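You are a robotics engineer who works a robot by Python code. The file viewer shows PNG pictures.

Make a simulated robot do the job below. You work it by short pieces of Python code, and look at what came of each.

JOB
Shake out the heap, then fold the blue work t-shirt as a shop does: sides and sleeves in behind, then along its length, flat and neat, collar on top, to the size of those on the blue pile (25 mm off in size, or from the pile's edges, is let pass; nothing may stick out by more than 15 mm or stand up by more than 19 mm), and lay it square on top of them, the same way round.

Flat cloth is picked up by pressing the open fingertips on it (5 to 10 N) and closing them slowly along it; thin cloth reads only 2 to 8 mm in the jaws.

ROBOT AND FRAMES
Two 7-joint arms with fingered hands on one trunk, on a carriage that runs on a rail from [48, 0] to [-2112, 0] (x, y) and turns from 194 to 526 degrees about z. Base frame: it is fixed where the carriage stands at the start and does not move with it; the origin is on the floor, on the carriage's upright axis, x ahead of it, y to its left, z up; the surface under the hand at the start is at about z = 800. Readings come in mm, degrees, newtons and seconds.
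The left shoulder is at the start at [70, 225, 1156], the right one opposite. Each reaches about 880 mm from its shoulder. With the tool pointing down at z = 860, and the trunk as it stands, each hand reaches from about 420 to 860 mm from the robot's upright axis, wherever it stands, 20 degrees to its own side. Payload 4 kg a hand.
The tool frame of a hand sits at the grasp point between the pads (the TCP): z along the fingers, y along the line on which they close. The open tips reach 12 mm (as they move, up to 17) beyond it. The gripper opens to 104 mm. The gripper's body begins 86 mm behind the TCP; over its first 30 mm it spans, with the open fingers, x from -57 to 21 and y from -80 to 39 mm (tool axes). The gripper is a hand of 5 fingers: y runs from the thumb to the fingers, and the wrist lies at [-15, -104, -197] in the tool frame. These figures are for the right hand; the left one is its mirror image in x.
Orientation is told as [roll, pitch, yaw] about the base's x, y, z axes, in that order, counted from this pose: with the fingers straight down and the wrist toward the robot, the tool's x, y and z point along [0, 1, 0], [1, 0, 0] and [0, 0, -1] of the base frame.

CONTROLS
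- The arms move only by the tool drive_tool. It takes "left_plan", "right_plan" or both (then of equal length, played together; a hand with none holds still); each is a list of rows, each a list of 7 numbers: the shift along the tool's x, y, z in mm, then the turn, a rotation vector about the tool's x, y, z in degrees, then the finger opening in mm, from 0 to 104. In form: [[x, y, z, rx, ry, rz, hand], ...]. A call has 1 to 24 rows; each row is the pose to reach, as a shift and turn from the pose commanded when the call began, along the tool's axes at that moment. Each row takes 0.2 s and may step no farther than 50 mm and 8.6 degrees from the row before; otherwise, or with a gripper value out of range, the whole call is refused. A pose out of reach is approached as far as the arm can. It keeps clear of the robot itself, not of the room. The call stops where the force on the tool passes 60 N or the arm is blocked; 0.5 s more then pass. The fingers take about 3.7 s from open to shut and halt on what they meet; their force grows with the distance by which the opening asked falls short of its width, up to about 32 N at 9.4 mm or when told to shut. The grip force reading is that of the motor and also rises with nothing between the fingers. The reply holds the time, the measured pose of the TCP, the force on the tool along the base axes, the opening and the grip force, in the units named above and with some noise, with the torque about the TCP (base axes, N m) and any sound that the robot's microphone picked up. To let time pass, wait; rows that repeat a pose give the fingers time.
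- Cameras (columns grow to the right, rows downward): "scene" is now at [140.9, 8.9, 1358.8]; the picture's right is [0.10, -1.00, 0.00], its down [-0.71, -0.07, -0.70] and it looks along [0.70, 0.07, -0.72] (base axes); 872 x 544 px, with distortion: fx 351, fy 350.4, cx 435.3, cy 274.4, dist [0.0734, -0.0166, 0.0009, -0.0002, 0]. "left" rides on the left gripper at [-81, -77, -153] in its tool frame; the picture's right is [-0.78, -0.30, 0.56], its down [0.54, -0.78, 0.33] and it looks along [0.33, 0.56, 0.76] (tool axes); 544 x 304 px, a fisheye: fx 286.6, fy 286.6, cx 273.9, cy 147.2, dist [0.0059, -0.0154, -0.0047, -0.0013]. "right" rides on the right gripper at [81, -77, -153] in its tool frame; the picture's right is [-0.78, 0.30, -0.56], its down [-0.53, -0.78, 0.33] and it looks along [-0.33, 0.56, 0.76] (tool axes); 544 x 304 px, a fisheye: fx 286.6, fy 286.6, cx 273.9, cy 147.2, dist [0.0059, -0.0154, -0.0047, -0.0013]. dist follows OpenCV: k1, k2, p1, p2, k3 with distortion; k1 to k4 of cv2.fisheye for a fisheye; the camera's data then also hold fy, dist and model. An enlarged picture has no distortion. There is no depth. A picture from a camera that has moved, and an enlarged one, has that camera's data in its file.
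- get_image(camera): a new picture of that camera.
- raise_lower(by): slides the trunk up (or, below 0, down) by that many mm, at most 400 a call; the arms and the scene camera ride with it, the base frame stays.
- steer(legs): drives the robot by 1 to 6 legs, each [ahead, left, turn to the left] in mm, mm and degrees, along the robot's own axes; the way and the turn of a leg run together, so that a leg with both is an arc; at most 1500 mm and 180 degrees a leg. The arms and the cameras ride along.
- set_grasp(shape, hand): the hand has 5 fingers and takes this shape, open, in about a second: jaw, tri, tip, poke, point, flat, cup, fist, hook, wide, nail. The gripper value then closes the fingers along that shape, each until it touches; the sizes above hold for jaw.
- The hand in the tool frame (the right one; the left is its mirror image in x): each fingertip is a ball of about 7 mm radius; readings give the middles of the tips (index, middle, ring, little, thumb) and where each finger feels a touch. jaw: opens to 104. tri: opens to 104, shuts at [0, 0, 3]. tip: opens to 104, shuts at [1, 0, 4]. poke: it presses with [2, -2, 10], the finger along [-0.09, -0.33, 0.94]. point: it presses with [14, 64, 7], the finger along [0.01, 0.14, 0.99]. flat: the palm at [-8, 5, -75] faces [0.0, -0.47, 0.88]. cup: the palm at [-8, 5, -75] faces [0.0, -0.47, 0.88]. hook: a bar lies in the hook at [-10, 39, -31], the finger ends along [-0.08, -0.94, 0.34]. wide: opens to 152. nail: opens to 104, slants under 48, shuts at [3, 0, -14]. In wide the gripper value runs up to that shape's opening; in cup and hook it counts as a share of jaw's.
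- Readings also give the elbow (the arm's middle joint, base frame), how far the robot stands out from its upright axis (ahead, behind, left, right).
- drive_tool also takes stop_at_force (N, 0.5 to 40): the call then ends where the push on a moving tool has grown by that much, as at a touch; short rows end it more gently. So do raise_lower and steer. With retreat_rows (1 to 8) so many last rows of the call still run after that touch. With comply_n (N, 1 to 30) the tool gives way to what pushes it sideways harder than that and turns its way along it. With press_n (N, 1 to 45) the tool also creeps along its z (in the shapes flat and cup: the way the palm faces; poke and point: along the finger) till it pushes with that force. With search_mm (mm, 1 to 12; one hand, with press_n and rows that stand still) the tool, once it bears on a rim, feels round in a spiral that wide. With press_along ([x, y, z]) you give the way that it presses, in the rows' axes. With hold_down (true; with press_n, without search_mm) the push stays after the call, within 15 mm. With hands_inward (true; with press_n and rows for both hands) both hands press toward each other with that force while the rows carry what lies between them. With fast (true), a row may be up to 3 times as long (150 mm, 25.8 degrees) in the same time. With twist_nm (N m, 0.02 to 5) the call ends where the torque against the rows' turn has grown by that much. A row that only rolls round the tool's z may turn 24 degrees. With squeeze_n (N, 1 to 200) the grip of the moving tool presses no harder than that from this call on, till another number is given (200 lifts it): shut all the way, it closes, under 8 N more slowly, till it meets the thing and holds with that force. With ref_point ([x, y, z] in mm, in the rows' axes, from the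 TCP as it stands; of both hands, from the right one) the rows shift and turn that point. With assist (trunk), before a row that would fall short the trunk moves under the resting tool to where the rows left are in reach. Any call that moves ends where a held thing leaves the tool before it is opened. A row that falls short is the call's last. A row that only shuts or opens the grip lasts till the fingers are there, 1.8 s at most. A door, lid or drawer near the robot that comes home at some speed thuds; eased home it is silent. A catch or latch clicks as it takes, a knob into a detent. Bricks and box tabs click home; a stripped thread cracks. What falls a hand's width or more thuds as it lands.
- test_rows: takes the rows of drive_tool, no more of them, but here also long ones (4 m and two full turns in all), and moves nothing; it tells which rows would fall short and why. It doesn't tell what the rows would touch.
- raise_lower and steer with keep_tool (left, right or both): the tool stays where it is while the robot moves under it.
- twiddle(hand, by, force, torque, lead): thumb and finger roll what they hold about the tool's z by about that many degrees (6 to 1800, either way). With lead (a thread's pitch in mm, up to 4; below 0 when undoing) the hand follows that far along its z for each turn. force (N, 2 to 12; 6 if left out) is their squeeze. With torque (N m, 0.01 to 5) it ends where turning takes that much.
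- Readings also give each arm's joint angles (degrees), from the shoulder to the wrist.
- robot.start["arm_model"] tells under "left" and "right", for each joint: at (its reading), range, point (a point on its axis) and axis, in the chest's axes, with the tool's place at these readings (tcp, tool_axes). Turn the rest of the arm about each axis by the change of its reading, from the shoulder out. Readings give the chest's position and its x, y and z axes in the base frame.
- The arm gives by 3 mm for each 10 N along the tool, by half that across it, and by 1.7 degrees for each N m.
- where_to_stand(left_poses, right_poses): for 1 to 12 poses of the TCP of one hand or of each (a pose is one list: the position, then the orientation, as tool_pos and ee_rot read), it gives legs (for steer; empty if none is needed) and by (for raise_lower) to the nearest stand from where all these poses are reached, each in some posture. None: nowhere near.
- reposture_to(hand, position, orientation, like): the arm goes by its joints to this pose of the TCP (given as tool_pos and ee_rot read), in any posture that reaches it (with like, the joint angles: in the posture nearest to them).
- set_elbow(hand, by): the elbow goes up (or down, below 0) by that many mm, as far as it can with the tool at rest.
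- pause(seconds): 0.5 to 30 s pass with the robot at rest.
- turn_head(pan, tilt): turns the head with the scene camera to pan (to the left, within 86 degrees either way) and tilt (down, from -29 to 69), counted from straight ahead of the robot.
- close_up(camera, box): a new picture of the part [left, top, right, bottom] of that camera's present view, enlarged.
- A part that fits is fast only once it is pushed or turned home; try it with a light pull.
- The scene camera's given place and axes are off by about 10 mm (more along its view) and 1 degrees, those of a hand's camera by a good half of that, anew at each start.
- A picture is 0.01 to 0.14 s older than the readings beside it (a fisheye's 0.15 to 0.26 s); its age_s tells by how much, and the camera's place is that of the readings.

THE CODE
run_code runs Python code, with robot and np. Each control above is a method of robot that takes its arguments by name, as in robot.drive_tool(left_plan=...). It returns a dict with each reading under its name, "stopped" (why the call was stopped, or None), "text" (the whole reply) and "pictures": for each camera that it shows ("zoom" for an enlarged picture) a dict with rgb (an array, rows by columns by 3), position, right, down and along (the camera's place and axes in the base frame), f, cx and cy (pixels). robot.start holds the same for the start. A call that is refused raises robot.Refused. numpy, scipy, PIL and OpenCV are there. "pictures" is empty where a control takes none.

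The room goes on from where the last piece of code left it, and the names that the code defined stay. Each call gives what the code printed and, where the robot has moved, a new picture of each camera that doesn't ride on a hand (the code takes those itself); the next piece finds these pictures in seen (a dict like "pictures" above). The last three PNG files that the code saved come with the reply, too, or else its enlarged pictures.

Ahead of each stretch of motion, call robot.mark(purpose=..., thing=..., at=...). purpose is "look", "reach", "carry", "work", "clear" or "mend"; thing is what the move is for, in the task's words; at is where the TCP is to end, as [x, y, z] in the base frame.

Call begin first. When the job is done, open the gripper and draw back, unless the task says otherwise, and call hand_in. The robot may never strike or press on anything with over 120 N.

Request:
begin()

```text
The code runs in /workdir/runs/start0.
time: 0.0
left_tool_pos: [555.7, 285.7, 1052.9]
left_ee_rot: [0.0, -0.1, 0.0]
left_wrist_force: [0.0, 0.0, 0.0]
left_moment: [0.0, 0.0, 0.0]
left_gripper_width: 103.6
left_grasp_force: 0.0
left_shape: jaw
left_fingertips: [[-5.5, 57.4, 2.8], [10.6, 58.9, 3.9], [27.1, 60.3, 0.1], [42.8, 57.9, -19.3], [-0.2, -58.7, 1.7]]
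left_joint angles: [62.5, 53.8, -36.7, 112.7, 58.0, -96.9, 39.9]
left_elbow: [264.0, 492.0, 1073.0]
right_tool_pos: [606.7, -150.6, 1042.9]
right_ee_rot: [0.1, -0.1, 0.0]
right_wrist_force: [0.0, 0.0, 0.0]
right_moment: [0.0, 0.0, 0.0]
right_gripper_width: 103.6
right_grasp_force: 0.0
right_shape: jaw
right_fingertips: [[6.3, 57.6, 2.5], [-10.2, 59.7, 3.8], [-28.0, 58.5, -0.3], [-42.8, 57.6, -18.3], [-0.4, -58.3, 2.8]]
right_joint angles: [92.2, 41.0, -78.6, 102.7, -117.9, 83.9, -119.4]
right_elbow: [339.0, -433.0, 1171.0]
trunk travel left (down, up): [-651.0, 289.0]
robot x, y, heading: [0.6, -1.0, -0.1]
stands out: [680.0, 2330.0, 570.0, 500.0]
chest position: [0.1, -0.0, 1156.5]
chest axes: [[1.0, 0.0, 0.0], [0.0, 1.0, 0.0], [0.0, 0.0, 1.0]]
head pan, tilt: [5.6, 45.7]
at 0 s; pictures: scene
```

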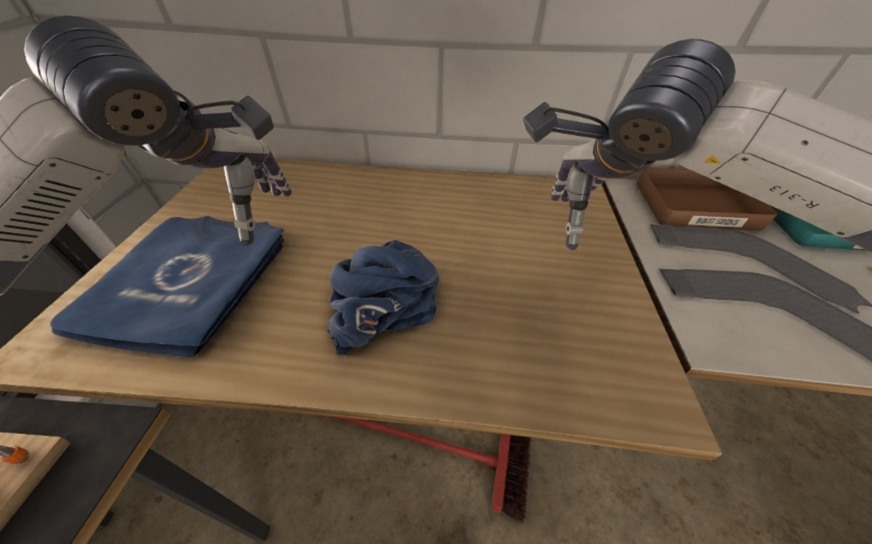

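```python
import cv2, json
from PIL import Image
print(robot.start.keys())
p=robot.start['pictures']['scene']
print({k:(v if k!='rgb' else v.shape) for k,v in p.items()})
print(robot.start['arm_model'])
z1=robot.close_up(camera='scene',box=[300,215,470,370])
z2=robot.close_up(camera='scene',box=[30,190,310,375])
for z in (z1,z2):
    print({k:(v if k!='rgb' else v.shape) for k,v in z['pictures']['zoom'].items()})
l=robot.get_image(camera='left'); r=robot.get_image(camera='right')
Image.fromarray(z1['pictures']['zoom']['rgb']).save('z1.png')
Image.fromarray(z2['pictures']['zoom']['rgb']).save('z2.png')
Image.fromarray(np.vstack([l['pictures']['left']['rgb'],r['pictures']['right']['rgb']])).save('h.png')
print({k:(v if k!='rgb' else v.shape) for k,v in l['pictures']['left'].items()})
```

```text
dict_keys(['stopped', 'text', 'time', 'left_tool_pos', 'left_ee_rot', 'left_wrist_force', 'left_moment', 'left_gripper_width', 'left_grasp_force', 'left_shape', 'left_fingertips', 'left_joint angles', 'left_elbow', 'right_tool_pos', 'right_ee_rot', 'right_wrist_force', 'right_moment', 'right_gripper_width', 'right_grasp_force', 'right_shape', 'right_fingertips', 'right_joint angles', 'right_elbow', 'trunk travel left (down, up)', 'robot x, y, heading', 'stands out', 'chest position', 'chest axes', 'head pan, tilt', 'pictures', 'arm_model'])
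{'position': array([ 140.9,    8.9, 1358.8]), 'right': array([ 0.0978, -0.9952,  0.    ]), 'down': array([-0.7119, -0.07  , -0.6988]), 'along': array([ 0.6954,  0.0684, -0.7153]), 'f': 351.0, 'cx': 435.3, 'cy': 274.4, 'fy': 350.4, 'dist': array([ 0.0734, -0.0166,  0.0009, -0.0002,  0.    ]), 'model': 'radial', 'age_s': 0.073, 'rgb': (544, 872, 3)}
{'left': {'at': [62.48, 53.83, -36.7, 112.66, 57.96, -96.9, 39.88], 'range': [[-66.0, 170.0], [-23.0, 147.0], [-147.0, 147.0], [2.0, 144.0], [-164.0, 164.0], [-115.0, 115.0], [-172.0, 172.0]], 'point': [[70.0, 155.0, 0.0], [70.0, 225.0, 0.0], [123.4, 307.3, -27.8], [263.9, 492.4, -82.9], [334.5, 439.4, -27.3], [450.9, 300.9, 93.5], [484.1, 300.9, 49.7]], 'axis': [[0.0, -1.0, 0.0], [0.462, 0.0, 0.8869], [-0.5234, -0.8073, 0.2727], [0.2979, -0.4732, -0.8291], [-0.535, 0.6365, -0.5555], [-0.5121, -0.7673, -0.386], [-0.6028, 0.0009, 0.7979]], 'slides': [False, False, False, False, False, False, False], 'tcp': [555.6, 285.7, -103.6], 'tool_axes': [[0.0006, 1.0, -0.0007], [1.0, -0.0006, 0.0013], [0.0013, -0.0007, -1.0]]}, 'right': {'at': [92.22, 41.01, -78.56, 102.67, -117.91, 83.91, -119.42], 'range': [[-66.0, 170.0], [-23.0, 147.0], [-147.0, 147.0], [2.0, 144.0], [-164.0, 164.0], [-115.0, 115.0], [-172.0, 172.0]], 'point': [[70.0, -155.0, 0.0], [70.0, -225.0, 0.0], [146.9, -291.9, 3.0], [339.0, -433.3, 14.4], [403.0, -354.2, 37.6], [501.8, -165.9, 83.6], [535.0, -165.8, 39.7]], 'axis': [[0.0, -1.0, 0.0], [0.0388, 0.0, -0.9992], [0.7541, -0.6561, 0.0293], [-0.1681, -0.1497, 0.9743], [0.454, 0.8656, 0.2113], [-0.6945, 0.4924, -0.5246], [0.6031, 0.0008, -0.7977]], 'slides': [False, False, False, False, False, False, False], 'tcp': [606.6, -150.6, -113.5], 'tool_axes': [[0.0006, 1.0, 0.0015], [1.0, -0.0006, 0.0016], [0.0016, 0.0015, -1.0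]]}}
{'position': array([ 140.9,    8.9, 1358.8]), 'right': array([ 0.0978, -0.9952,  0.    ]), 'down': array([-0.7119, -0.07  , -0.6988]), 'along': array([ 0.6954,  0.0684, -0.7153]), 'f': 1238.4, 'cx': 610.8, 'cy': 209.2, 'age_s': 0.073, 'rgb': (545, 872, 3)}
{'position': array([ 140.9,    8.9, 1358.8]), 'right': array([ 0.0978, -0.9952,  0.    ]), 'down': array([-0.7119, -0.07  , -0.6988]), 'along': array([ 0.6954,  0.0684, -0.7153]), 'f': 1046.5, 'cx': 1187.7, 'cy': 249.1, 'age_s': 0.073, 'rgb': (545, 872, 3)}
{'position': array([ 478.6,  205. , 1205.1]), 'right': array([-0.2961, -0.7752, -0.5581]), 'down': array([-0.7751,  0.5365, -0.3339]), 'along': array([ 0.5582,  0.3337, -0.7596]), 'f': 286.6, 'cx': 273.9, 'cy': 147.2, 'fy': 286.6, 'dist': array([ 0.0059, -0.0154, -0.0047, -0.0013]), 'model': 'fisheye', 'age_s': 0.186, 'rgb': (304, 544, 3)}
at 0 s; pictures: z1.png, z2.png, h.png
```

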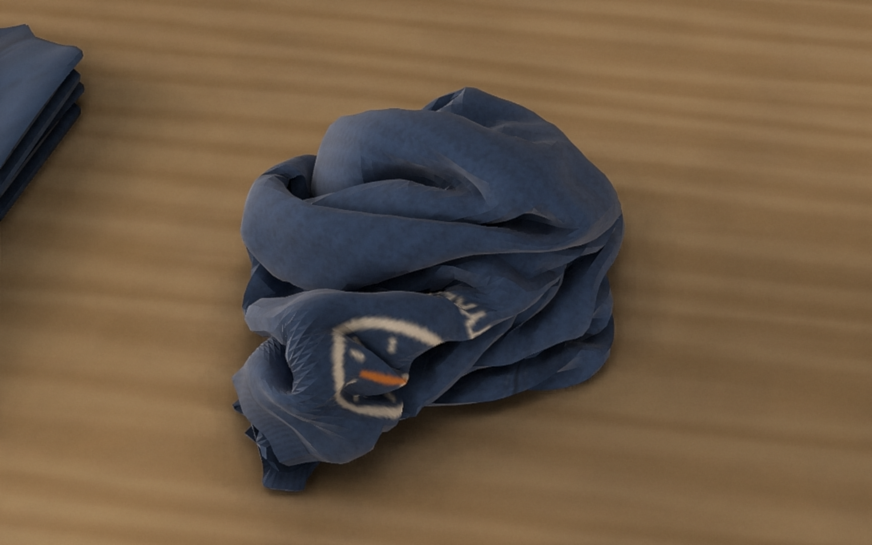

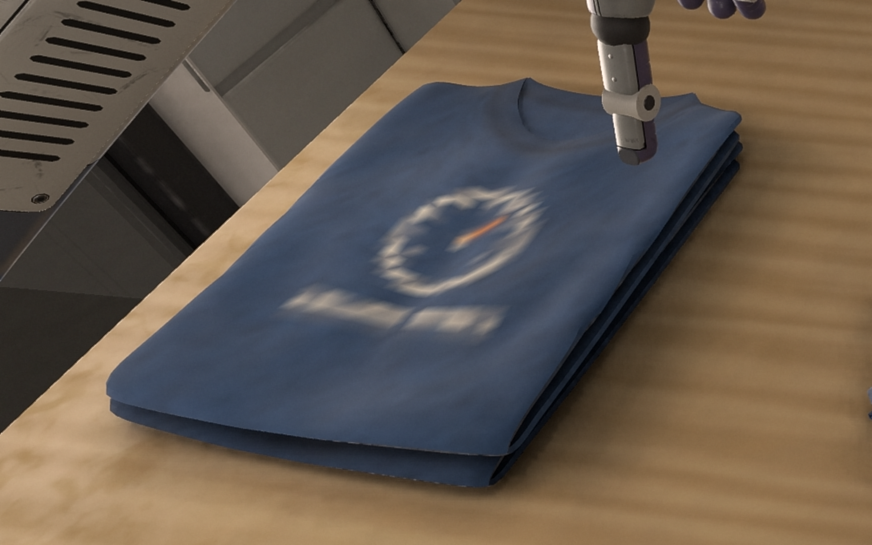

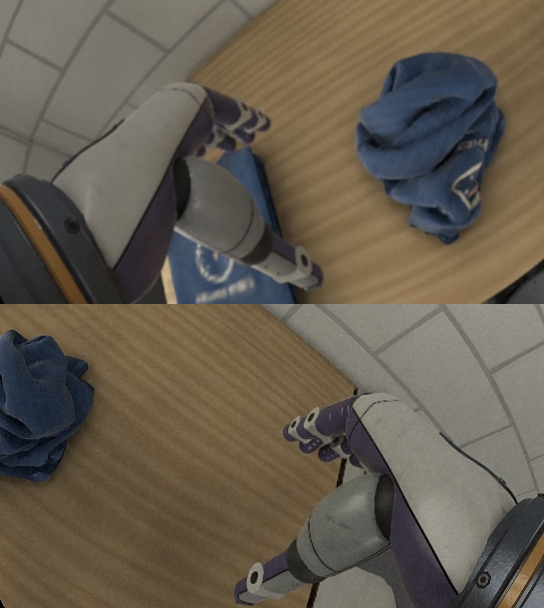

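```python
from scipy.spatial.transform import Rotation as Rot
from PIL import ImageDraw
def proj(p,P):
    P=np.asarray(P,float); sh=P.shape[:-1]; d=P.reshape(-1,3)-np.array(p['position'])
    R=np.array([p['right'],p['down'],p['along']]); c=d@R.T
    x=c[:,0]/c[:,2]; y=c[:,1]/c[:,2]
    m=p.get('model'); fx=p['f']; fy=p.get('fy',fx)
    if m=='radial':
        k1,k2,p1,p2,k3=p['dist']; r2=x*x+y*y; r2c=np.minimum(r2,3.2)
        s=1+k1*r2c+k2*r2c**2+k3*r2c**3
        x,y=x*s+2*p1*x*y+p2*(r2+2*x*x), y*s+p1*(r2+2*y*y)+2*p2*x*y
    elif m=='fisheye':
        k=p['dist']; r=np.hypot(c[:,0],c[:,1]); th=np.arctan2(r,c[:,2]); td=th*(1+k[0]*th**2+k[1]*th**4+k[2]*th**6+k[3]*th**8)
        x=c[:,0]/np.maximum(r,1e-9)*td; y=c[:,1]/np.maximum(r,1e-9)*td
    u=fx*x+p['cx']; v=fy*y+p['cy']
    u=np.where(c[:,2]>0,u,-1e4)
    return np.stack([u,v],-1).reshape(sh+(2,))
def ray(p,u,v):
    fx=p['f']; fy=p.get('fy',fx); K=np.array([[fx,0,p['cx']],[0,fy,p['cy']],[0,0,1]]); m=p.get('model')
    pt=np.array([[[u,v]]],float)
    if m=='radial': x,y=cv2.undistortPointsIter(pt,K,np.array(p['dist']),None,None,(cv2.TERM_CRITERIA_COUNT,50,0))[0,0]
    elif m=='fisheye': x,y=cv2.fisheye.undistortPoints(pt,K,np.array(p['dist']))[0,0]
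    else: x,y=(u-p['cx'])/fx,(v-p['cy'])/fy
    d=x*np.array(p['right'])+y*np.array(p['down'])+np.array(p['along'])
    return np.array(p['position'],float),d/np.linalg.norm(d)
def unp(p,u,v,z=800):
    o,d=ray(p,u,v); return o+d*(z-o[2])/d[2]
def tri(*obs):
    A=np.zeros((3,3));b=np.zeros(3);rs=[]
    for p,u,v in obs:
        o,d=ray(p,u,v);M=np.eye(3)-np.outer(d,d);A+=M;b+=M@o;rs.append((o,M))
    X=np.linalg.solve(A,b); return X,[round(float(np.linalg.norm(M@(X-o))),1) for o,M in rs]
def ortho(p,name,xr=(250,1100),yr=(-550,800),z=800,s=1.0,grid=100,pts=None):
    xs=np.arange(xr[1],xr[0],-1/s); ys=np.arange(yr[1],yr[0],-1/s)
    X,Y=np.meshgrid(xs,ys,indexing='ij'); uv=proj(p,np.stack([X,Y,np.full_like(X,z)],-1)).astype(np.float32)
    im=cv2.remap(p['rgb'],uv[...,0],uv[...,1],cv2.INTER_CUBIC)
    im=np.clip(im.astype(float)*1.3,0,255).astype(np.uint8)
    I=Image.fromarray(im); D=ImageDraw.Draw(I,'RGBA')
    if grid:
        for x in range(int(np.ceil(xr[0]/grid))*grid,int(xr[1])+1,grid):
            r=(xr[1]-x)*s; D.line([(0,r),(I.width,r)],fill=(255,255,255,60)); D.text((2,r+1),str(x),fill=(255,255,0,255))
        for y in range(int(np.ceil(yr[0]/grid))*grid,int(yr[1])+1,grid):
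            c=(yr[1]-y)*s; D.line([(c,0),(c,I.height)],fill=(255,255,255,60)); D.text((c+2,2),str(y),fill=(255,255,0,255))
    for q in (pts or []):
        r=(xr[1]-q[0])*s; c=(yr[1]-q[1])*s; D.ellipse([c-3,r-3,c+3,r+3],outline=(255,0,0,255))
    if name: I.save(name)
    return I
S0=robot.start['pictures']['scene']; L0=l['pictures']['left']; R0=r['pictures']['right']
ortho(S0,'o.png')
for n,(u,v) in dict(nearR=(720,456),nearL=(0,385),farR=(604,178),farL=(215,161),l2=(0,350)).items(): print(n,unp(S0,u,v).round())
Z2=z2['pictures']['zoom']
for n,(u,v) in dict(nl=(108,390),nr=(510,452),fr=(742,115),fl=(425,84),cl=(528,79),cr=(694,93)).items(): print(n,[unp(Z2,u,v,z).round() for z in (820,830)])
for n,(u,v) in dict(nlb=(110,415),nrb=(495,486),frb=(742,168)).items(): print(n,[unp(Z2,u,v,z).round() for z in (800,805)])
```

```text
nearR [ 363. -379.  800.]
nearL [368. 737. 800.]
farR [1132. -396.  800.]
farL [1110.  794.  800.]
l2 [428. 797. 800.]
nl [array([473., 732., 820.]), array([467., 718., 830.])]
nr [array([454., 452., 820.]), array([448., 444., 830.])]
fr [array([782., 440., 820.]), array([770., 432., 830.])]
fl [array([797., 726., 820.]), array([785., 712., 830.])]
cl [array([812., 642., 820.]), array([800., 630., 830.])]
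cr [array([807., 492., 820.]), array([795., 483., 830.])]
nlb [array([467., 741., 800.]), array([464., 734., 805.])]
nrb [array([441., 464., 800.]), array([439., 460., 805.])]
frb [array([740., 430., 800.]), array([735., 426., 805.])]
at 0 s; pictures: o.png
```

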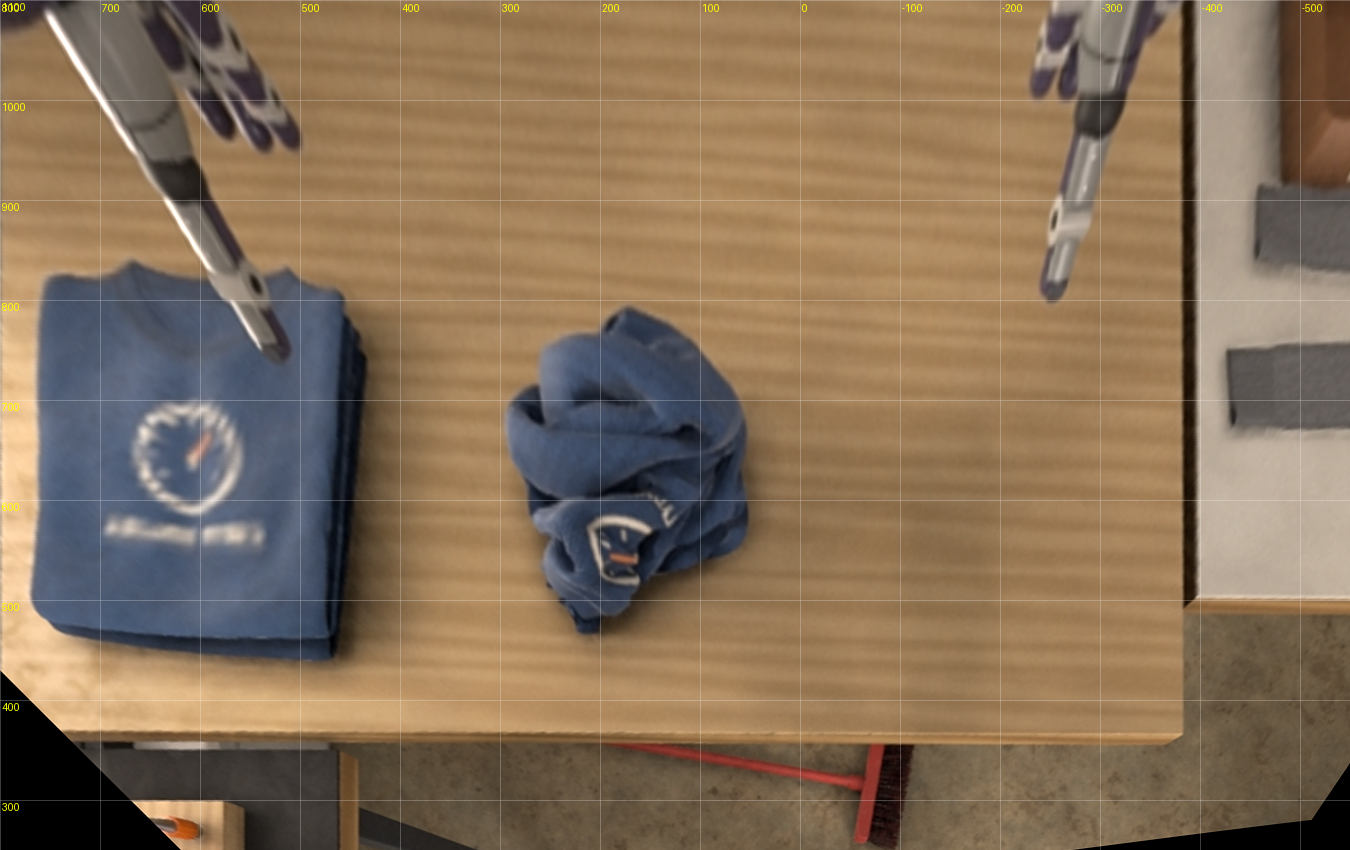

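```python
def zoom(cam,box,name=None,gain=1.7):
    z=robot.close_up(camera=cam,box=[float(b) for b in box])['pictures']['zoom']
    if name: Image.fromarray(np.clip(255*(z['rgb']/255.*gain)**0.9,0,255).astype(np.uint8)).save(name)
    return z
Za=zoom('scene',[315,290,415,358],'a.png',2.2)
Zb=zoom('left',[345,130,520,250],'b.png',1.6)
Zc=zoom('scene',[325,235,445,310],'c.png',2.2)
```

```text
at 0 s; pictures: a.png, b.png, c.png
```

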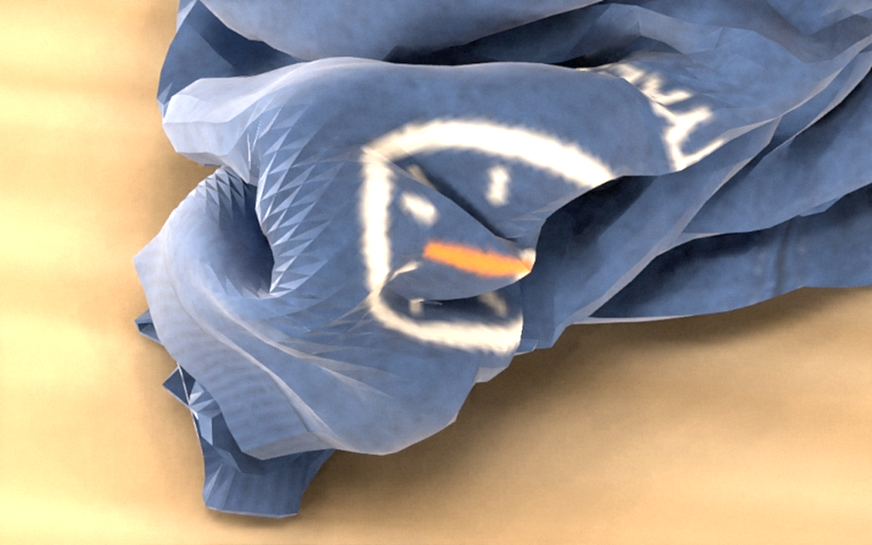

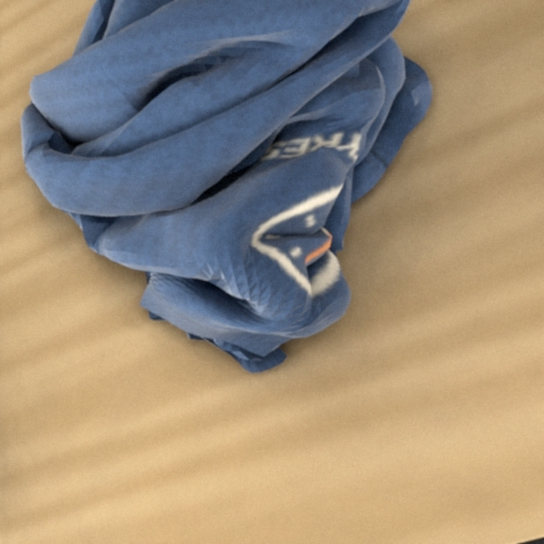

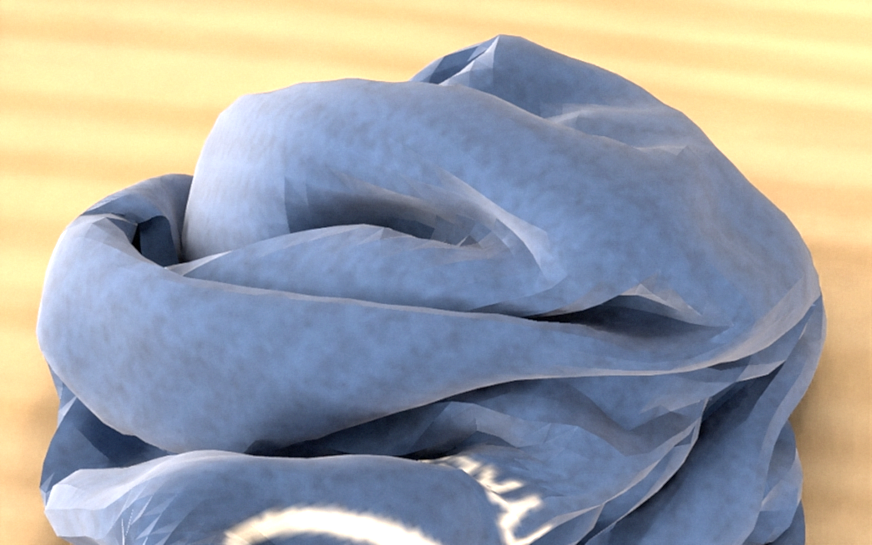

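```python
R0m=np.array([[0,1,0],[1,0,0],[0,0,-1.]]).T
def RM(rpy): return Rot.from_euler('xyz',rpy,degrees=True).as_matrix()@R0m
def RPY(R): return Rot.from_matrix(R@R0m.T).as_euler('xyz',degrees=True)
ST={'r':robot.start}
def upd(r,show=True):
    if 'left_tool_pos' in r: ST['r']=r
    if show:
        print('t',r.get('time'),'stopped:',r.get('stopped'))
        for h in ('left','right'):
            print(' ',h,r[h+'_tool_pos'],r[h+'_ee_rot'],'F',r[h+'_wrist_force'],'w',r[h+'_gripper_width'],'g',r[h+'_grasp_force'],'q',r[h+'_joint angles'],'el',r[h+'_elbow'])
    return r
def pose(h): r=ST['r']; return np.array(r[h+'_tool_pos'],float),RM(r[h+'_ee_rot'])
GR={'left':104.,'right':104.}
def dense(h,wps,n=200):
    # wps: list of (pos, rpy or R, grip); returns samples on each segment
    P,R=pose(h); g=GR[h]; out=[(P,R,g)]
    for (p,o,gg) in wps:
        p=out[-1][0] if p is None else np.array(p,float)
        o=out[-1][1] if o is None else (RM(o) if np.ndim(o)==1 else np.array(o))
        out.append((p,o,out[-1][2] if gg is None else float(gg)))
    return out
def plan(left=None,right=None,step=45.,rstep=7.5,smooth=True,steps=None):
    K={h:dense(h,w) for h,w in (('left',left),('right',right)) if w}
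    ns=len(next(iter(K.values())))-1; T={h:[] for h in K}
    for i in range(ns):
        n=1; st=step if steps is None else steps[i]
        for h,k in K.items():
            n=max(n,np.linalg.norm(k[i+1][0]-k[i][0])/st,np.degrees(Rot.from_matrix(k[i][1].T@k[i+1][1]).magnitude())/rstep)
        n=int(np.ceil(n-1e-6))
        for h,k in K.items():
            rv=Rot.from_matrix(k[i][1].T@k[i+1][1]).as_rotvec()
            for j in range(1,n+1):
                s=j/n; T[h].append((k[i][0]*(1-s)+k[i+1][0]*s,k[i][1]@Rot.from_rotvec(rv*s).as_matrix(),k[i][2]*(1-s)+k[i+1][2]*s))
    if smooth:
        for h in T:
            Ps=np.array([K[h][0][0]]+[t[0] for t in T[h]]); Q=Ps.copy()
            if len(Ps)>3: Q[1:-1]=0.25*Ps[:-2]+0.5*Ps[1:-1]+0.25*Ps[2:]
            T[h]=[(Q[i+1],t[1],t[2]) for i,t in enumerate(T[h])]
    return T
def rows(T,h,base=None):
    P,R=base if base else pose(h)
    return [[*map(float,R.T@(p-P)),*map(float,np.degrees(Rot.from_matrix(R.T@o).as_rotvec())),float(g)] for p,o,g in T]
def test(T):
    n=len(next(iter(T.values()))); idx=np.unique(np.linspace(0,n-1,min(n,24)).round().astype(int))
    r=robot.test_rows(**{h+'_plan':rows([T[h][i] for i in idx],h) for h in T}); print(n,'rows;',r['text']); return r
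def run(T,show=True,**kw):
    n=len(next(iter(T.values()))); nc=int(np.ceil(n/24)); b=np.linspace(0,n,nc+1).round().astype(int)
    for a,e in zip(b[:-1],b[1:]):
        r=robot.drive_tool(**{h+'_plan':rows(T[h][a:e],h) for h in T},**kw); upd(r,False)
        for h in T: GR[h]=T[h][e-1][2]
        err=max(np.linalg.norm(pose(h)[0]-T[h][e-1][0]) for h in T)
        if r['stopped'] or err>15: print('!! err',round(err,1),r['text'][:400]); break
    upd(r,show); return r
def mark(purpose,thing,at): robot.mark(purpose=purpose,thing=thing,at=[float(a) for a in at])
for n,a,b in [('needle tip',(428,250),(309,261)),('collar corner',(136,260),(142,301)),('tab L',(207,508),(250,372)),('tab R',(297,515),(284,360)),('collar front',(260,457),(262,356)),('gauge corner',(365,152),(253,239)),('bump',(165,115),(98,250))]:
    print(n,*tri((Za,*a),(Zb,*b)))
```

```text
needle tip [512.37921624 161.29988325 855.86847043] [13.0, 13.0]
collar corner [536.65032332 244.70310289 806.57770799] [13.9, 13.9]
tab L [480.12963106 214.4980186  789.56590128] [12.9, 12.9]
tab R [480.0560703  194.40588033 789.52537877] [11.8, 11.8]
collar front [485.87011221 202.80263519 802.91298154] [11.2, 11.2]
gauge corner [529.62796463 177.10500989 868.28900214] [14.1, 14.1]
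bump [576.66751851 249.86202294 812.78693282] [12.9, 12.9]
at 0 s; pictures: none, as the robot has not moved
```

```python
def tips(h,r=None):
    r=r or ST['r']; return np.array(r[h+'_tool_pos'])+np.array(r[h+'_fingertips'])@RM(r[h+'_ee_rot']).T
def overlay(z,P,name=None,rad=7,gain=1.6):
    I=Image.fromarray(np.clip(z['rgb']*gain,0,255).astype(np.uint8)); D=ImageDraw.Draw(I)
    for q in P:
        u,v=proj(z,q); d=(np.array(q)-z['position'])@z['along']; rr=rad*z['f']/d
        if d>0: D.ellipse([u-rr,v-rr,u+rr,v+rr],outline=(0,255,0)); print(np.round(q),'->',round(u,1),round(v,1))
    if name: I.save(name)
    return I
ZL=zoom('scene',[190,155,335,250]); ZR=zoom('scene',[495,160,640,255])
overlay(ZL,tips('left'),'a.png'); overlay(ZR,tips('right'),'b.png')
A=overlay(L0,tips('left')); B=overlay(R0,tips('right'))
Image.fromarray(np.vstack([np.array(A),np.array(B)])).resize((1088,1216),Image.LANCZOS).save('c.png')
```

```text
[ 613.  280. 1050.] -> 609.8 184.1
[ 615.  296. 1049.] -> 557.5 181.6
[ 616.  313. 1053.] -> 498.6 164.0
[ 614.  328. 1072.] -> 416.9 103.2
[ 497.  286. 1051.] -> 407.3 441.6
[ 664. -144. 1041.] -> 397.1 169.5
[ 666. -161. 1039.] -> 453.3 172.6
[ 665. -179. 1043.] -> 521.6 165.8
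[ 664. -193. 1061.] -> 595.8 114.2
[ 548. -151. 1040.] -> 492.5 428.2
[ 613.  280. 1050.] -> 258.6 131.2
[ 615.  296. 1049.] -> 243.4 141.7
[ 616.  313. 1053.] -> 225.0 149.9
[ 614.  328. 1072.] -> 194.8 154.9
[ 497.  286. 1051.] -> 304.8 284.5
[ 664. -144. 1041.] -> 289.5 129.6
[ 666. -161. 1039.] -> 305.1 139.9
[ 665. -179. 1043.] -> 324.2 151.3
[ 664. -193. 1061.] -> 352.8 154.7
[ 548. -151. 1040.] -> 244.8 283.3
at 0 s; pictures: a.png, b.png, c.png
```

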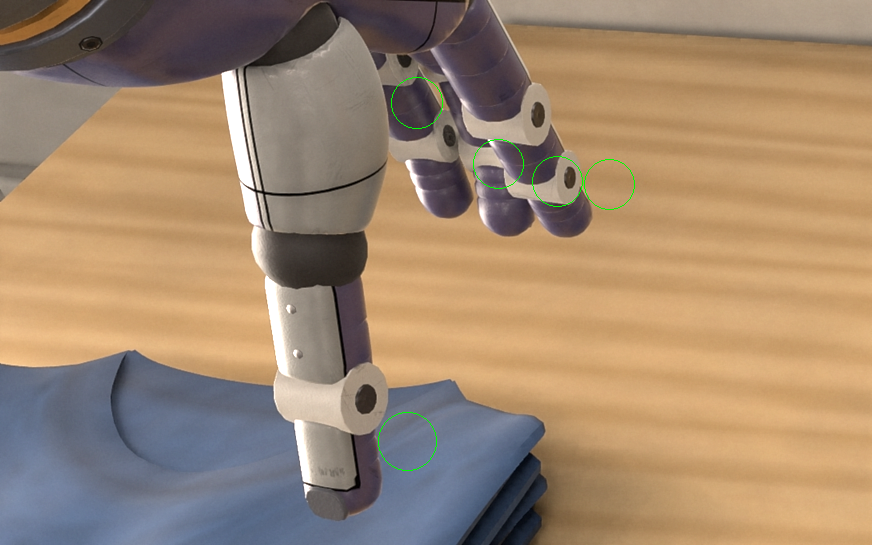

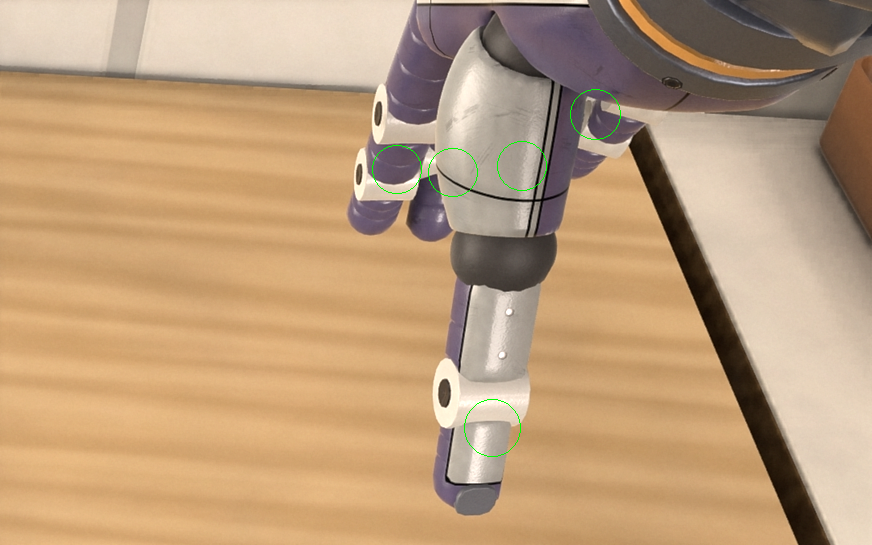

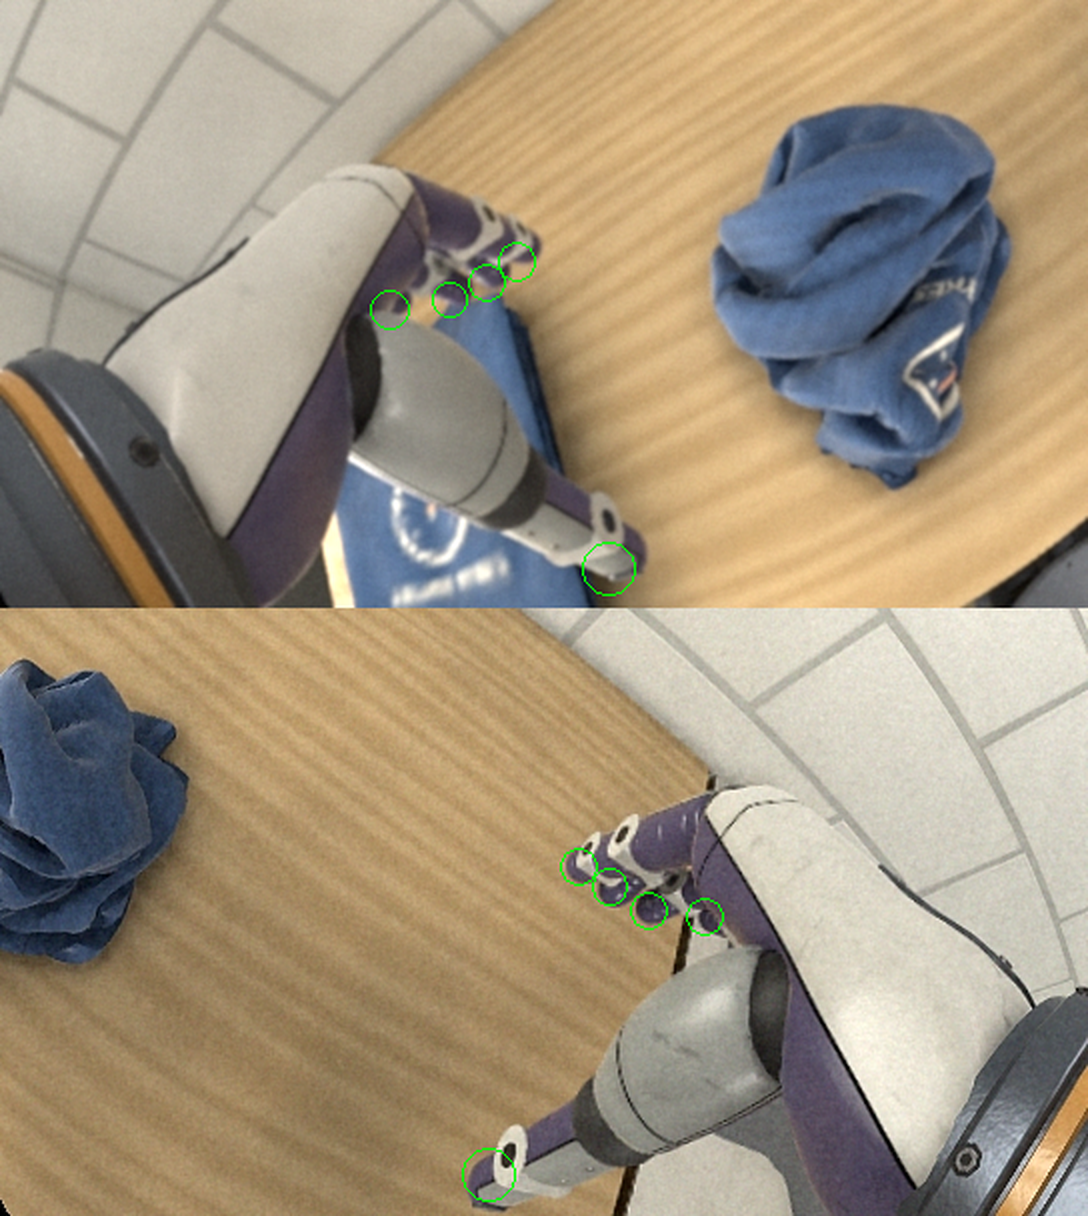

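```python
ZLh=zoom('left',[170,95,370,304]); ZRh=zoom('right',[200,75,400,304])
A=overlay(ZLh,tips('left'),gain=1.2); B=overlay(ZRh,tips('right'),gain=1.2)
Image.fromarray(np.hstack([np.array(A),np.array(B)])).save('a.png')
ZRb=zoom('right',[0,15,130,190],'b.png',1.8)
ZSc=zoom('scene',[500,150,640,230],'c.png',1.2)
```

```text
[ 613.  280. 1050.] -> 248.2 89.0
[ 615.  296. 1049.] -> 213.6 112.8
[ 616.  313. 1053.] -> 171.0 131.5
[ 614.  328. 1072.] -> 98.6 143.3
[ 497.  286. 1051.] -> 359.6 464.9
[ 664. -144. 1041.] -> 234.9 124.4
[ 666. -161. 1039.] -> 266.6 145.2
[ 665. -179. 1043.] -> 306.2 168.4
[ 664. -193. 1061.] -> 367.1 175.7
[ 548. -151. 1040.] -> 139.1 459.7
at 0 s; pictures: a.png, b.png, c.png
```

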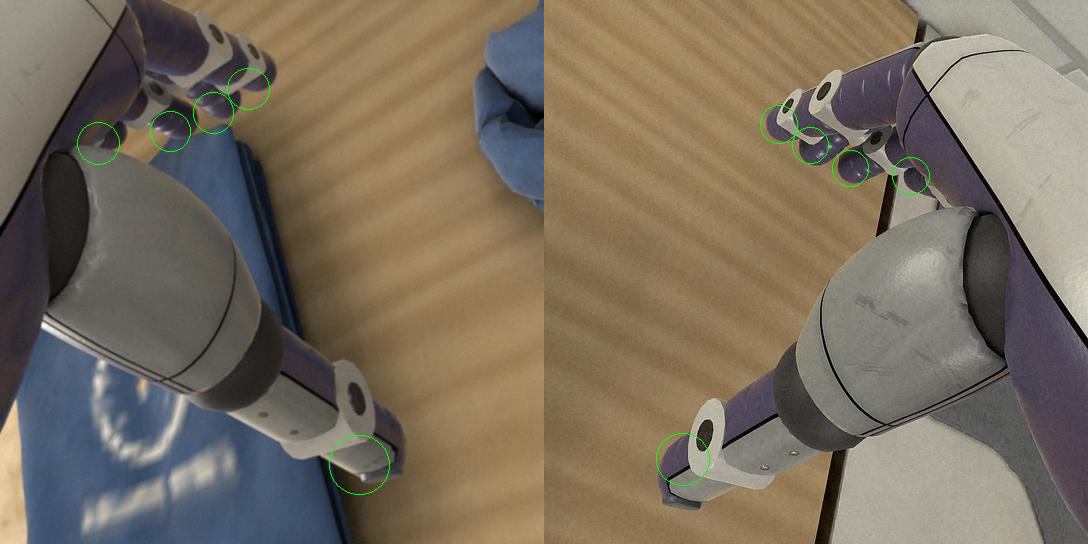

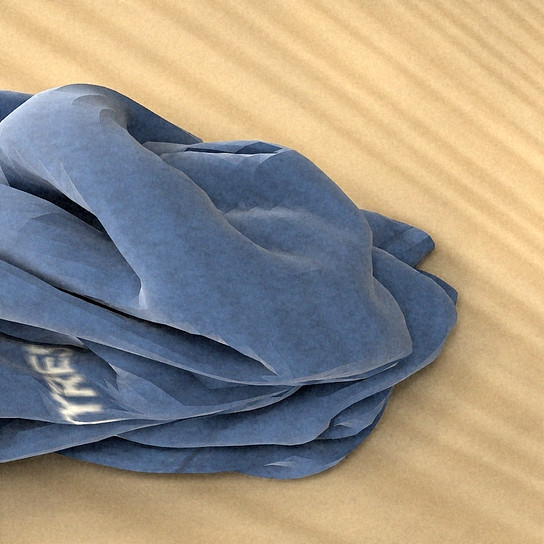

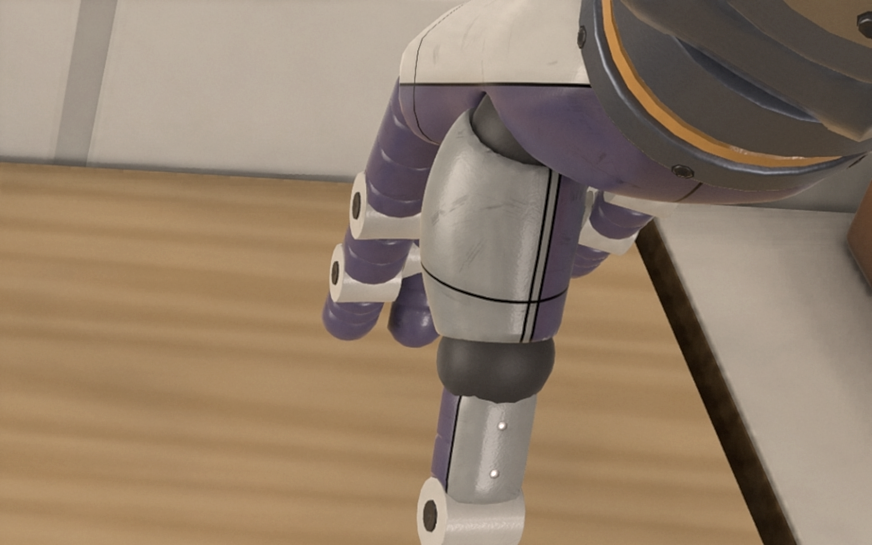

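```python
from scipy.optimize import least_squares
COR={c:np.zeros(6) for c in ('scene','left','right')}
def cor(p,cam,c=None):
    c=COR[cam] if c is None else c
    p=p.get('raw',p)
    M=np.array([p['right'],p['down'],p['along']]).T; q=dict(p); q['raw']=p
    q['position']=np.array(p['position'])+M@c[:3]; M2=M@Rot.from_rotvec(np.radians(c[3:])).as_matrix()
    q['right'],q['down'],q['along']=M2.T; return q
tl=tips('left'); tr=tips('right')
KN=[('scene',ZL,tl[i],uv,1.0) for i,uv in ((0,(567,212)),(1,(506,211)),(2,(445,192)),(4,(350,485)))]
KN+=[('scene',ZR,tr[i],uv,1.0) for i,uv in ((0,(373,210)),(1,(432,216)),(4,(465,480)))]
KN+=[('left',ZLh,tl[i],uv,1.2) for i,uv in enumerate(((256,72),(221,100),(174,122),(108,135),(377,447)))]
KN+=[('right',ZRh,tr[i],uv,1.2) for i,uv in enumerate(((240,125),(272,148),(309,168),(374,178),(142,470)))]
FP=[([('scene',Za,(428,250)),('left',Zb,(309,261))],None),
    ([('scene',Za,(136,260)),('left',Zb,(142,301))],None),
    ([('scene',Za,(207,508)),('left',Zb,(250,372))],803),
    ([('scene',Za,(297,515)),('left',Zb,(284,360))],803),
    ([('scene',Za,(365,152)),('left',Zb,(253,239))],None),
    ([('scene',Za,(680,168)),('left',Zb,(355,160)),('right',ZRb,(72,420))],None),
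    ([('scene',Zc,(497,36)),('right',ZRb,(290,150))],None),
    ([('scene',Z2,(742,115)),('left',ZLh,(246,143))],None)]
# table edges: (cam,pic,uv,edge)
ED=[('scene',ZSc,(5,163),'far'),('scene',ZSc,(340,182),'far'),('scene',ZSc,(636,245),'right'),('scene',ZSc,(762,540),'right'),('scene',S0,(720,456),'right'),
    ('scene',S0,(720,456),'near'),('scene',S0,(0,385),'near'),('scene',S0,(300,160.5),'far'),('scene',Z2,(0,433),'left'),('scene',Z2,(460,0),'left'),
    ('right',ZRh,(271,543),'right'),('right',ZRh,(338,205),'right'),('right',ZRh,(373,22),'right'),('right',ZRh,(373,22),'far'),('right',R0,(258,0),'far'),
    ('left',L0,(278,0),'far'),('left',L0,(190,78),'far')]
def rres(p,X,uv):
    d=(X-p['position'])@p['along']; return (proj(p,X)-np.array(uv))*d/p['f']
def fun(x):
    C={c:x[6*i:6*i+6] for i,c in enumerate(COR)}; e=dict(zip(('near','far','left','right'),x[18:22])); th=x[22]; res=[]
    res+=list(C['scene']/[6,6,10,.7,.7,.7])+list(C['left']/[3.5,3.5,6,.5,.5,.5])+list(C['right']/[3.5,3.5,6,.5,.5,.5])+[th/0.01]
    for c,p,X,uv,s in KN: res+=list(rres(cor(p,c,C[c]),X,uv)/s)
    for i,(ob,z) in enumerate(FP):
        X=x[23+3*i:26+3*i]
        for c,p,uv in ob: res+=list(rres(cor(p,c,C[c]),X,uv)/1.5)
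        if z: res.append((X[2]-z)/3)
    for c,p,uv,k in ED:
        X=unp(cor(p,c,C[c]),*uv,TZ); res.append(((X[0]+th*X[1]) if k in('near','far') else (X[1]-th*X[0]))-e[k]); res[-1]/=3
    return np.array(res)
TZ=800
def fit():
    x0=np.r_[np.zeros(18),365,1120,795,-385,0,np.concatenate([tri(*[(p,*uv) for c,p,uv in ob])[0] for ob,z in FP])]
    s=least_squares(fun,x0,loss='soft_l1')
    for i,c in enumerate(COR): COR[c]=s.x[6*i:6*i+6]
    print({c:v.round(2) for c,v in COR.items()},s.x[18:23].round(3)); print(s.x[23:].reshape(-1,3).round()); print(s.fun.round(1)); return s
np.set_printoptions(suppress=True,linewidth=170,precision=2)
s=fit()
ortho(cor(S0,'scene'),'o.png')
```

```text
{'scene': array([  4.74, -13.09,   8.23,  -0.09,   0.51,  -0.35]), 'left': array([-2.64,  4.5 , -0.19,  0.06,  0.05,  0.98]), 'right': array([-1.09, -0.5 ,  3.77,  0.03, -0.08, -0.01])} [ 380.97 1158.74  782.83 -395.96   -0.  ]
[[514. 159. 863.]
 [538. 241. 817.]
 [482. 211. 802.]
 [482. 192. 802.]
 [531. 175. 875.]
 [548. 111. 855.]
 [701. 139. 892.]
 [716. 377. 888.]]
[ 0.8 -2.2  0.8 -0.1  0.7 -0.5 -0.8  1.3 -0.   0.1  0.1  2.  -0.3 -0.1  0.6  0.1 -0.2 -0.  -0.1 -1.3  0.6  0.8  0.   1.   0.2 -0.5 -0.6  0.1  0.3 -0.6 -0.4  0.5  0.1
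 -0.4  1.3 -0.2  0.5  1.1 -0.2 -0.5 -0.4 -0.3 -0.4 -0.2  0.1 -0.2 -0.5  0.9  0.7 -0.  -0.1  0.1 -0.1  0.1 -0.1 -0.   0.1  0.8 -0.3 -0.4  0.9 -0.2 -0.3  0.2 -0.  -0.4
 -1.2 -0.   0.6 -0.7 -0.4  0.9 -0.4 -0.2  1.1 -0.4  0.1  0.1 -0.2  0.1  0.1  0.2  0.2  0.  -0.3 -0.8  0.2  0.4 -0.7 -0.1  0.2  0.1 -0.2  1.  -0.1  0.1 -0.1  0.  -0.
 -1.  -0.6  0.6 -0.9  1.7  0.2 -0.4]
at 0 s; pictures: o.png
```

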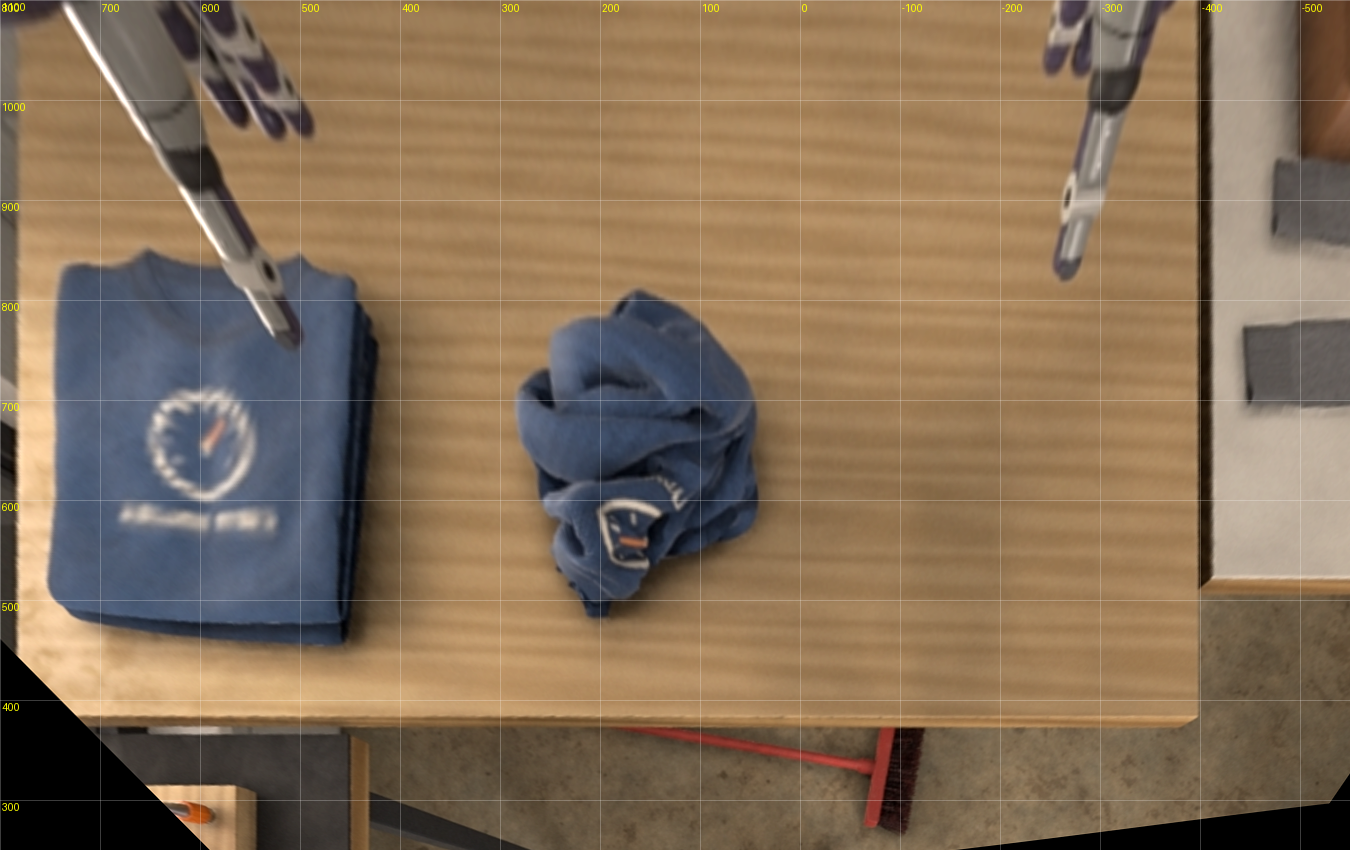

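```python
import time
FP.pop(); s=fit()
Z2c=cor(Z2,'scene')
for n,(u,v) in dict(nl=(108,390),nr=(510,452),fr=(742,115),fl=(425,84),cl=(528,79),cr=(694,93)).items(): print(n,[unp(Z2c,u,v,z).round() for z in (820,830,840)])
for n,(u,v) in dict(nlb=(110,415),nrb=(495,486),frb=(742,168)).items(): print(n,[unp(Z2c,u,v,z).round() for z in (800,805)])
AM=robot.start['arm_model']
def fk(h,q):
    m=AM[h]; R=np.eye(3); t=np.zeros(3); pts=[]
    for i in range(7):
        p=np.array(m['point'][i]); pts.append(R@p+t)
        Ri=Rot.from_rotvec(np.array(m['axis'][i])*np.radians(q[i]-m['at'][i])).as_matrix()
        t=R@(p-Ri@p)+t; R=R@Ri
    return R@np.array(m['tcp'])+t, R@np.array(m['tool_axes']).T, np.array(pts)
def ik(h,P,R,q0,chest=(48,0,1156),head=0,wq=0.02):
    C=Rot.from_euler('z',head,degrees=True).as_matrix(); Pc=C.T@(np.array(P,float)-chest); Rc=C.T@(RM(R) if np.ndim(R)==1 else R)
    lo,hi=np.array(AM[h]['range']).T; q0=np.clip(q0,lo+1.01,hi-1.01)
    def f(q):
        p,o,_=fk(h,q); return np.r_[p-Pc,Rot.from_matrix(Rc.T@o).as_rotvec()*250,(q-q0)*wq]
    s=least_squares(f,q0,bounds=(lo+1,hi-1),max_nfev=60)
    return s.x,np.linalg.norm(s.fun[:3]),np.degrees(np.linalg.norm(s.fun[3:6])/250),fk(h,s.x)[2]@C.T+chest
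def Q(h): return np.array(ST['r'][h+'_joint angles'])
for P,o,c in [((497,212,805),(0,0,0),1156),((497,212,805),(0,0,-30),1156),((560,150,1200),(0,-30,-20),1156),((600,100,1550),(0,-60,-30),1445)]:
    q,e,er,pts=ik('left',P,o,Q('left'),(0,0,c)); print(P,o,q.round(),round(e,1),round(er,1),pts[3].round(),pts[5].round())
ZP=zoom('left',[140,135,310,304],'a.png',1.5)
```

```text
{'scene': array([  3.63, -13.13,   8.38,  -0.09,   0.61,  -0.32]), 'left': array([-2.06,  3.91, -0.39, -0.11, -0.13,  0.89]), 'right': array([-1.21, -0.67,  3.92, -0.01, -0.04,  0.03])} [ 381.07 1158.69  782.11 -395.94   -0.  ]
[[515. 159. 863.]
 [538. 241. 817.]
 [482. 211. 802.]
 [482. 192. 802.]
 [532. 175. 875.]
 [549. 111. 855.]
 [702. 139. 892.]]
[ 0.6 -2.2  0.8 -0.1  0.9 -0.5 -0.6  1.1 -0.1 -0.2 -0.3  1.8 -0.3 -0.2  0.7 -0.  -0.1  0.1 -0.2 -1.5  0.6  0.6  0.   0.8  0.2 -0.5 -0.5  0.   0.3 -0.6 -0.4  0.6  0.1
 -0.2  1.3 -0.1  0.4  1.3 -0.4 -0.3 -0.5 -0.5 -0.4 -0.3  0.1 -0.2 -0.5  0.8  0.7 -0.  -0.1  0.1 -0.   0.1 -0.1 -0.   0.1  0.7 -0.2 -0.3  0.7 -0.3 -0.2  0.3 -0.1 -0.4
 -1.2 -0.   0.6 -0.7 -0.4  0.9 -0.4 -0.3  1.1 -0.4  0.1  0.1 -0.2  0.1  0.   0.2  0.2  0.  -0.3 -0.   0.3  0.  -0.2  1.1 -0.2  0.2 -0.3  0.1 -0.1 -0.9 -0.5  0.6 -0.8
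  1.8  0.2 -0.5]
nl [array([487., 715., 820.]), array([481., 702., 830.]), array([475., 689., 840.])]
nr [array([469., 441., 820.]), array([464., 433., 830.]), array([458., 425., 840.])]
fr [array([797., 428., 820.]), array([785., 420., 830.]), array([773., 413., 840.])]
fl [array([808., 708., 820.]), array([796., 695., 830.]), array([784., 682., 840.])]
cl [array([824., 626., 820.]), array([812., 615., 830.]), array([799., 603., 840.])]
cr [array([821., 479., 820.]), array([809., 471., 830.]), array([796., 462., 840.])]
nlb [array([482., 724., 800.]), array([479., 718., 805.])]
nrb [array([457., 453., 800.]), array([454., 449., 805.])]
frb [array([755., 417., 800.]), array([750., 414., 805.])]
(497, 212, 805) (0, 0, 0) [ 32.  51. -51. 122.  26. -76.  58.] 0.0 0.0 [199. 481. 973.] [ 393.  227. 1002.]
(497, 212, 805) (0, 0, -30) [ 33.  58. -50. 117.  48. -57.  22.] 0.0 0.0 [ 188.  504. 1000.] [ 414.  277. 1002.]
(560, 150, 1200) (0, -30, -20) [ 72.  43. -34. 122.  52. -85.  38.] 0.0 0.0 [ 321.  447. 1093.] [ 387.  229. 1319.]
(600, 100, 1550) (0, -60, -30) [ 61.  37. -29. 121.  35. -52.  34.] 0.0 0.0 [ 320.  423. 1325.] [ 414.  225. 1558.]
at 0 s; pictures: a.png
```

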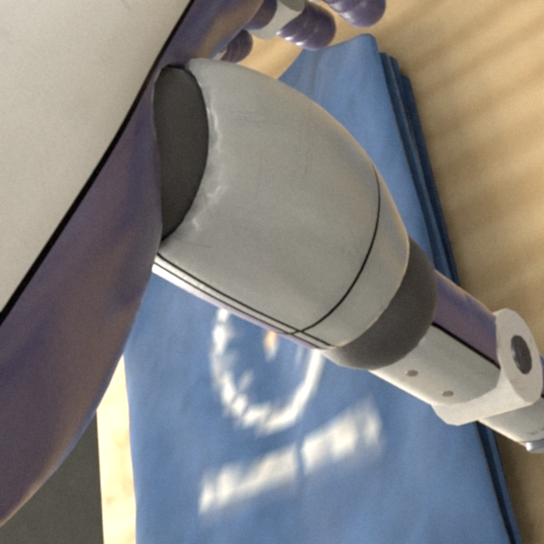

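```python
mark('reach','blue work t-shirt (collar)',(495,210,812))
T=plan(left=[((500,215,900),(0,0,-15),50),((495,210,850),None,46)],steps=[42,25])
r=run(T)
def pic(cam): return cor(robot.get_image(camera=cam)['pictures'][cam],cam)
def zm(cam,box,name=None,gain=1.7): return cor(zoom(cam,box,name,gain),cam)
def zat(cam,P,half,name=None,gain=1.7,ret=False):
    p=pic(cam); u,v=proj(p,P); d=np.linalg.norm(np.array(P)-p['position']); w=half*p['f']/d; H,W=p['rgb'].shape[:2]
    a=1.6 if cam=='scene' else 1.0
    return zm(cam,[max(0,u-w*a),max(0,v-w),min(W,u+w*a),min(H,v+w)],name,gain)
z=zat('scene',(495,210,830),80); overlay(z,tips('left'),'a.png')
z=zat('left',(495,210,810),80); overlay(z,tips('left'),'b.png')
```

```text
t 2.1 stopped: None
  left [494.6, 209.9, 850.2] [0.2, -0.2, -15.1] F [0.1, 0.0, 0.7] w 44.5 g 0.1 q [34.4, 55.3, -45.4, 124.0, 39.7, -72.1, 40.5] el [197.0, 496.0, 995.0]
  right [606.6, -150.6, 1043.0] [0.1, -0.1, 0.0] F [-0.1, 0.1, 0.0] w 103.6 g 0.1 q [92.2, 41.0, -78.6, 102.7, -117.9, 83.9, -119.4] el [339.0, -433.0, 1171.0]
[521. 197. 846.] -> 494.6 167.0
[527. 213. 846.] -> 442.7 145.8
[532. 228. 850.] -> 394.3 118.0
[536. 242. 863.] -> 339.9 73.9
[466. 217. 848.] -> 359.0 326.2
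[521. 197. 846.] -> 179.1 135.1
[527. 213. 846.] -> 137.9 160.6
[532. 228. 850.] -> 95.0 178.7
[536. 242. 863.] -> 36.6 191.5
[466. 217. 848.] -> 226.2 315.6
at 2 s; pictures: scene, a.png, b.png
```

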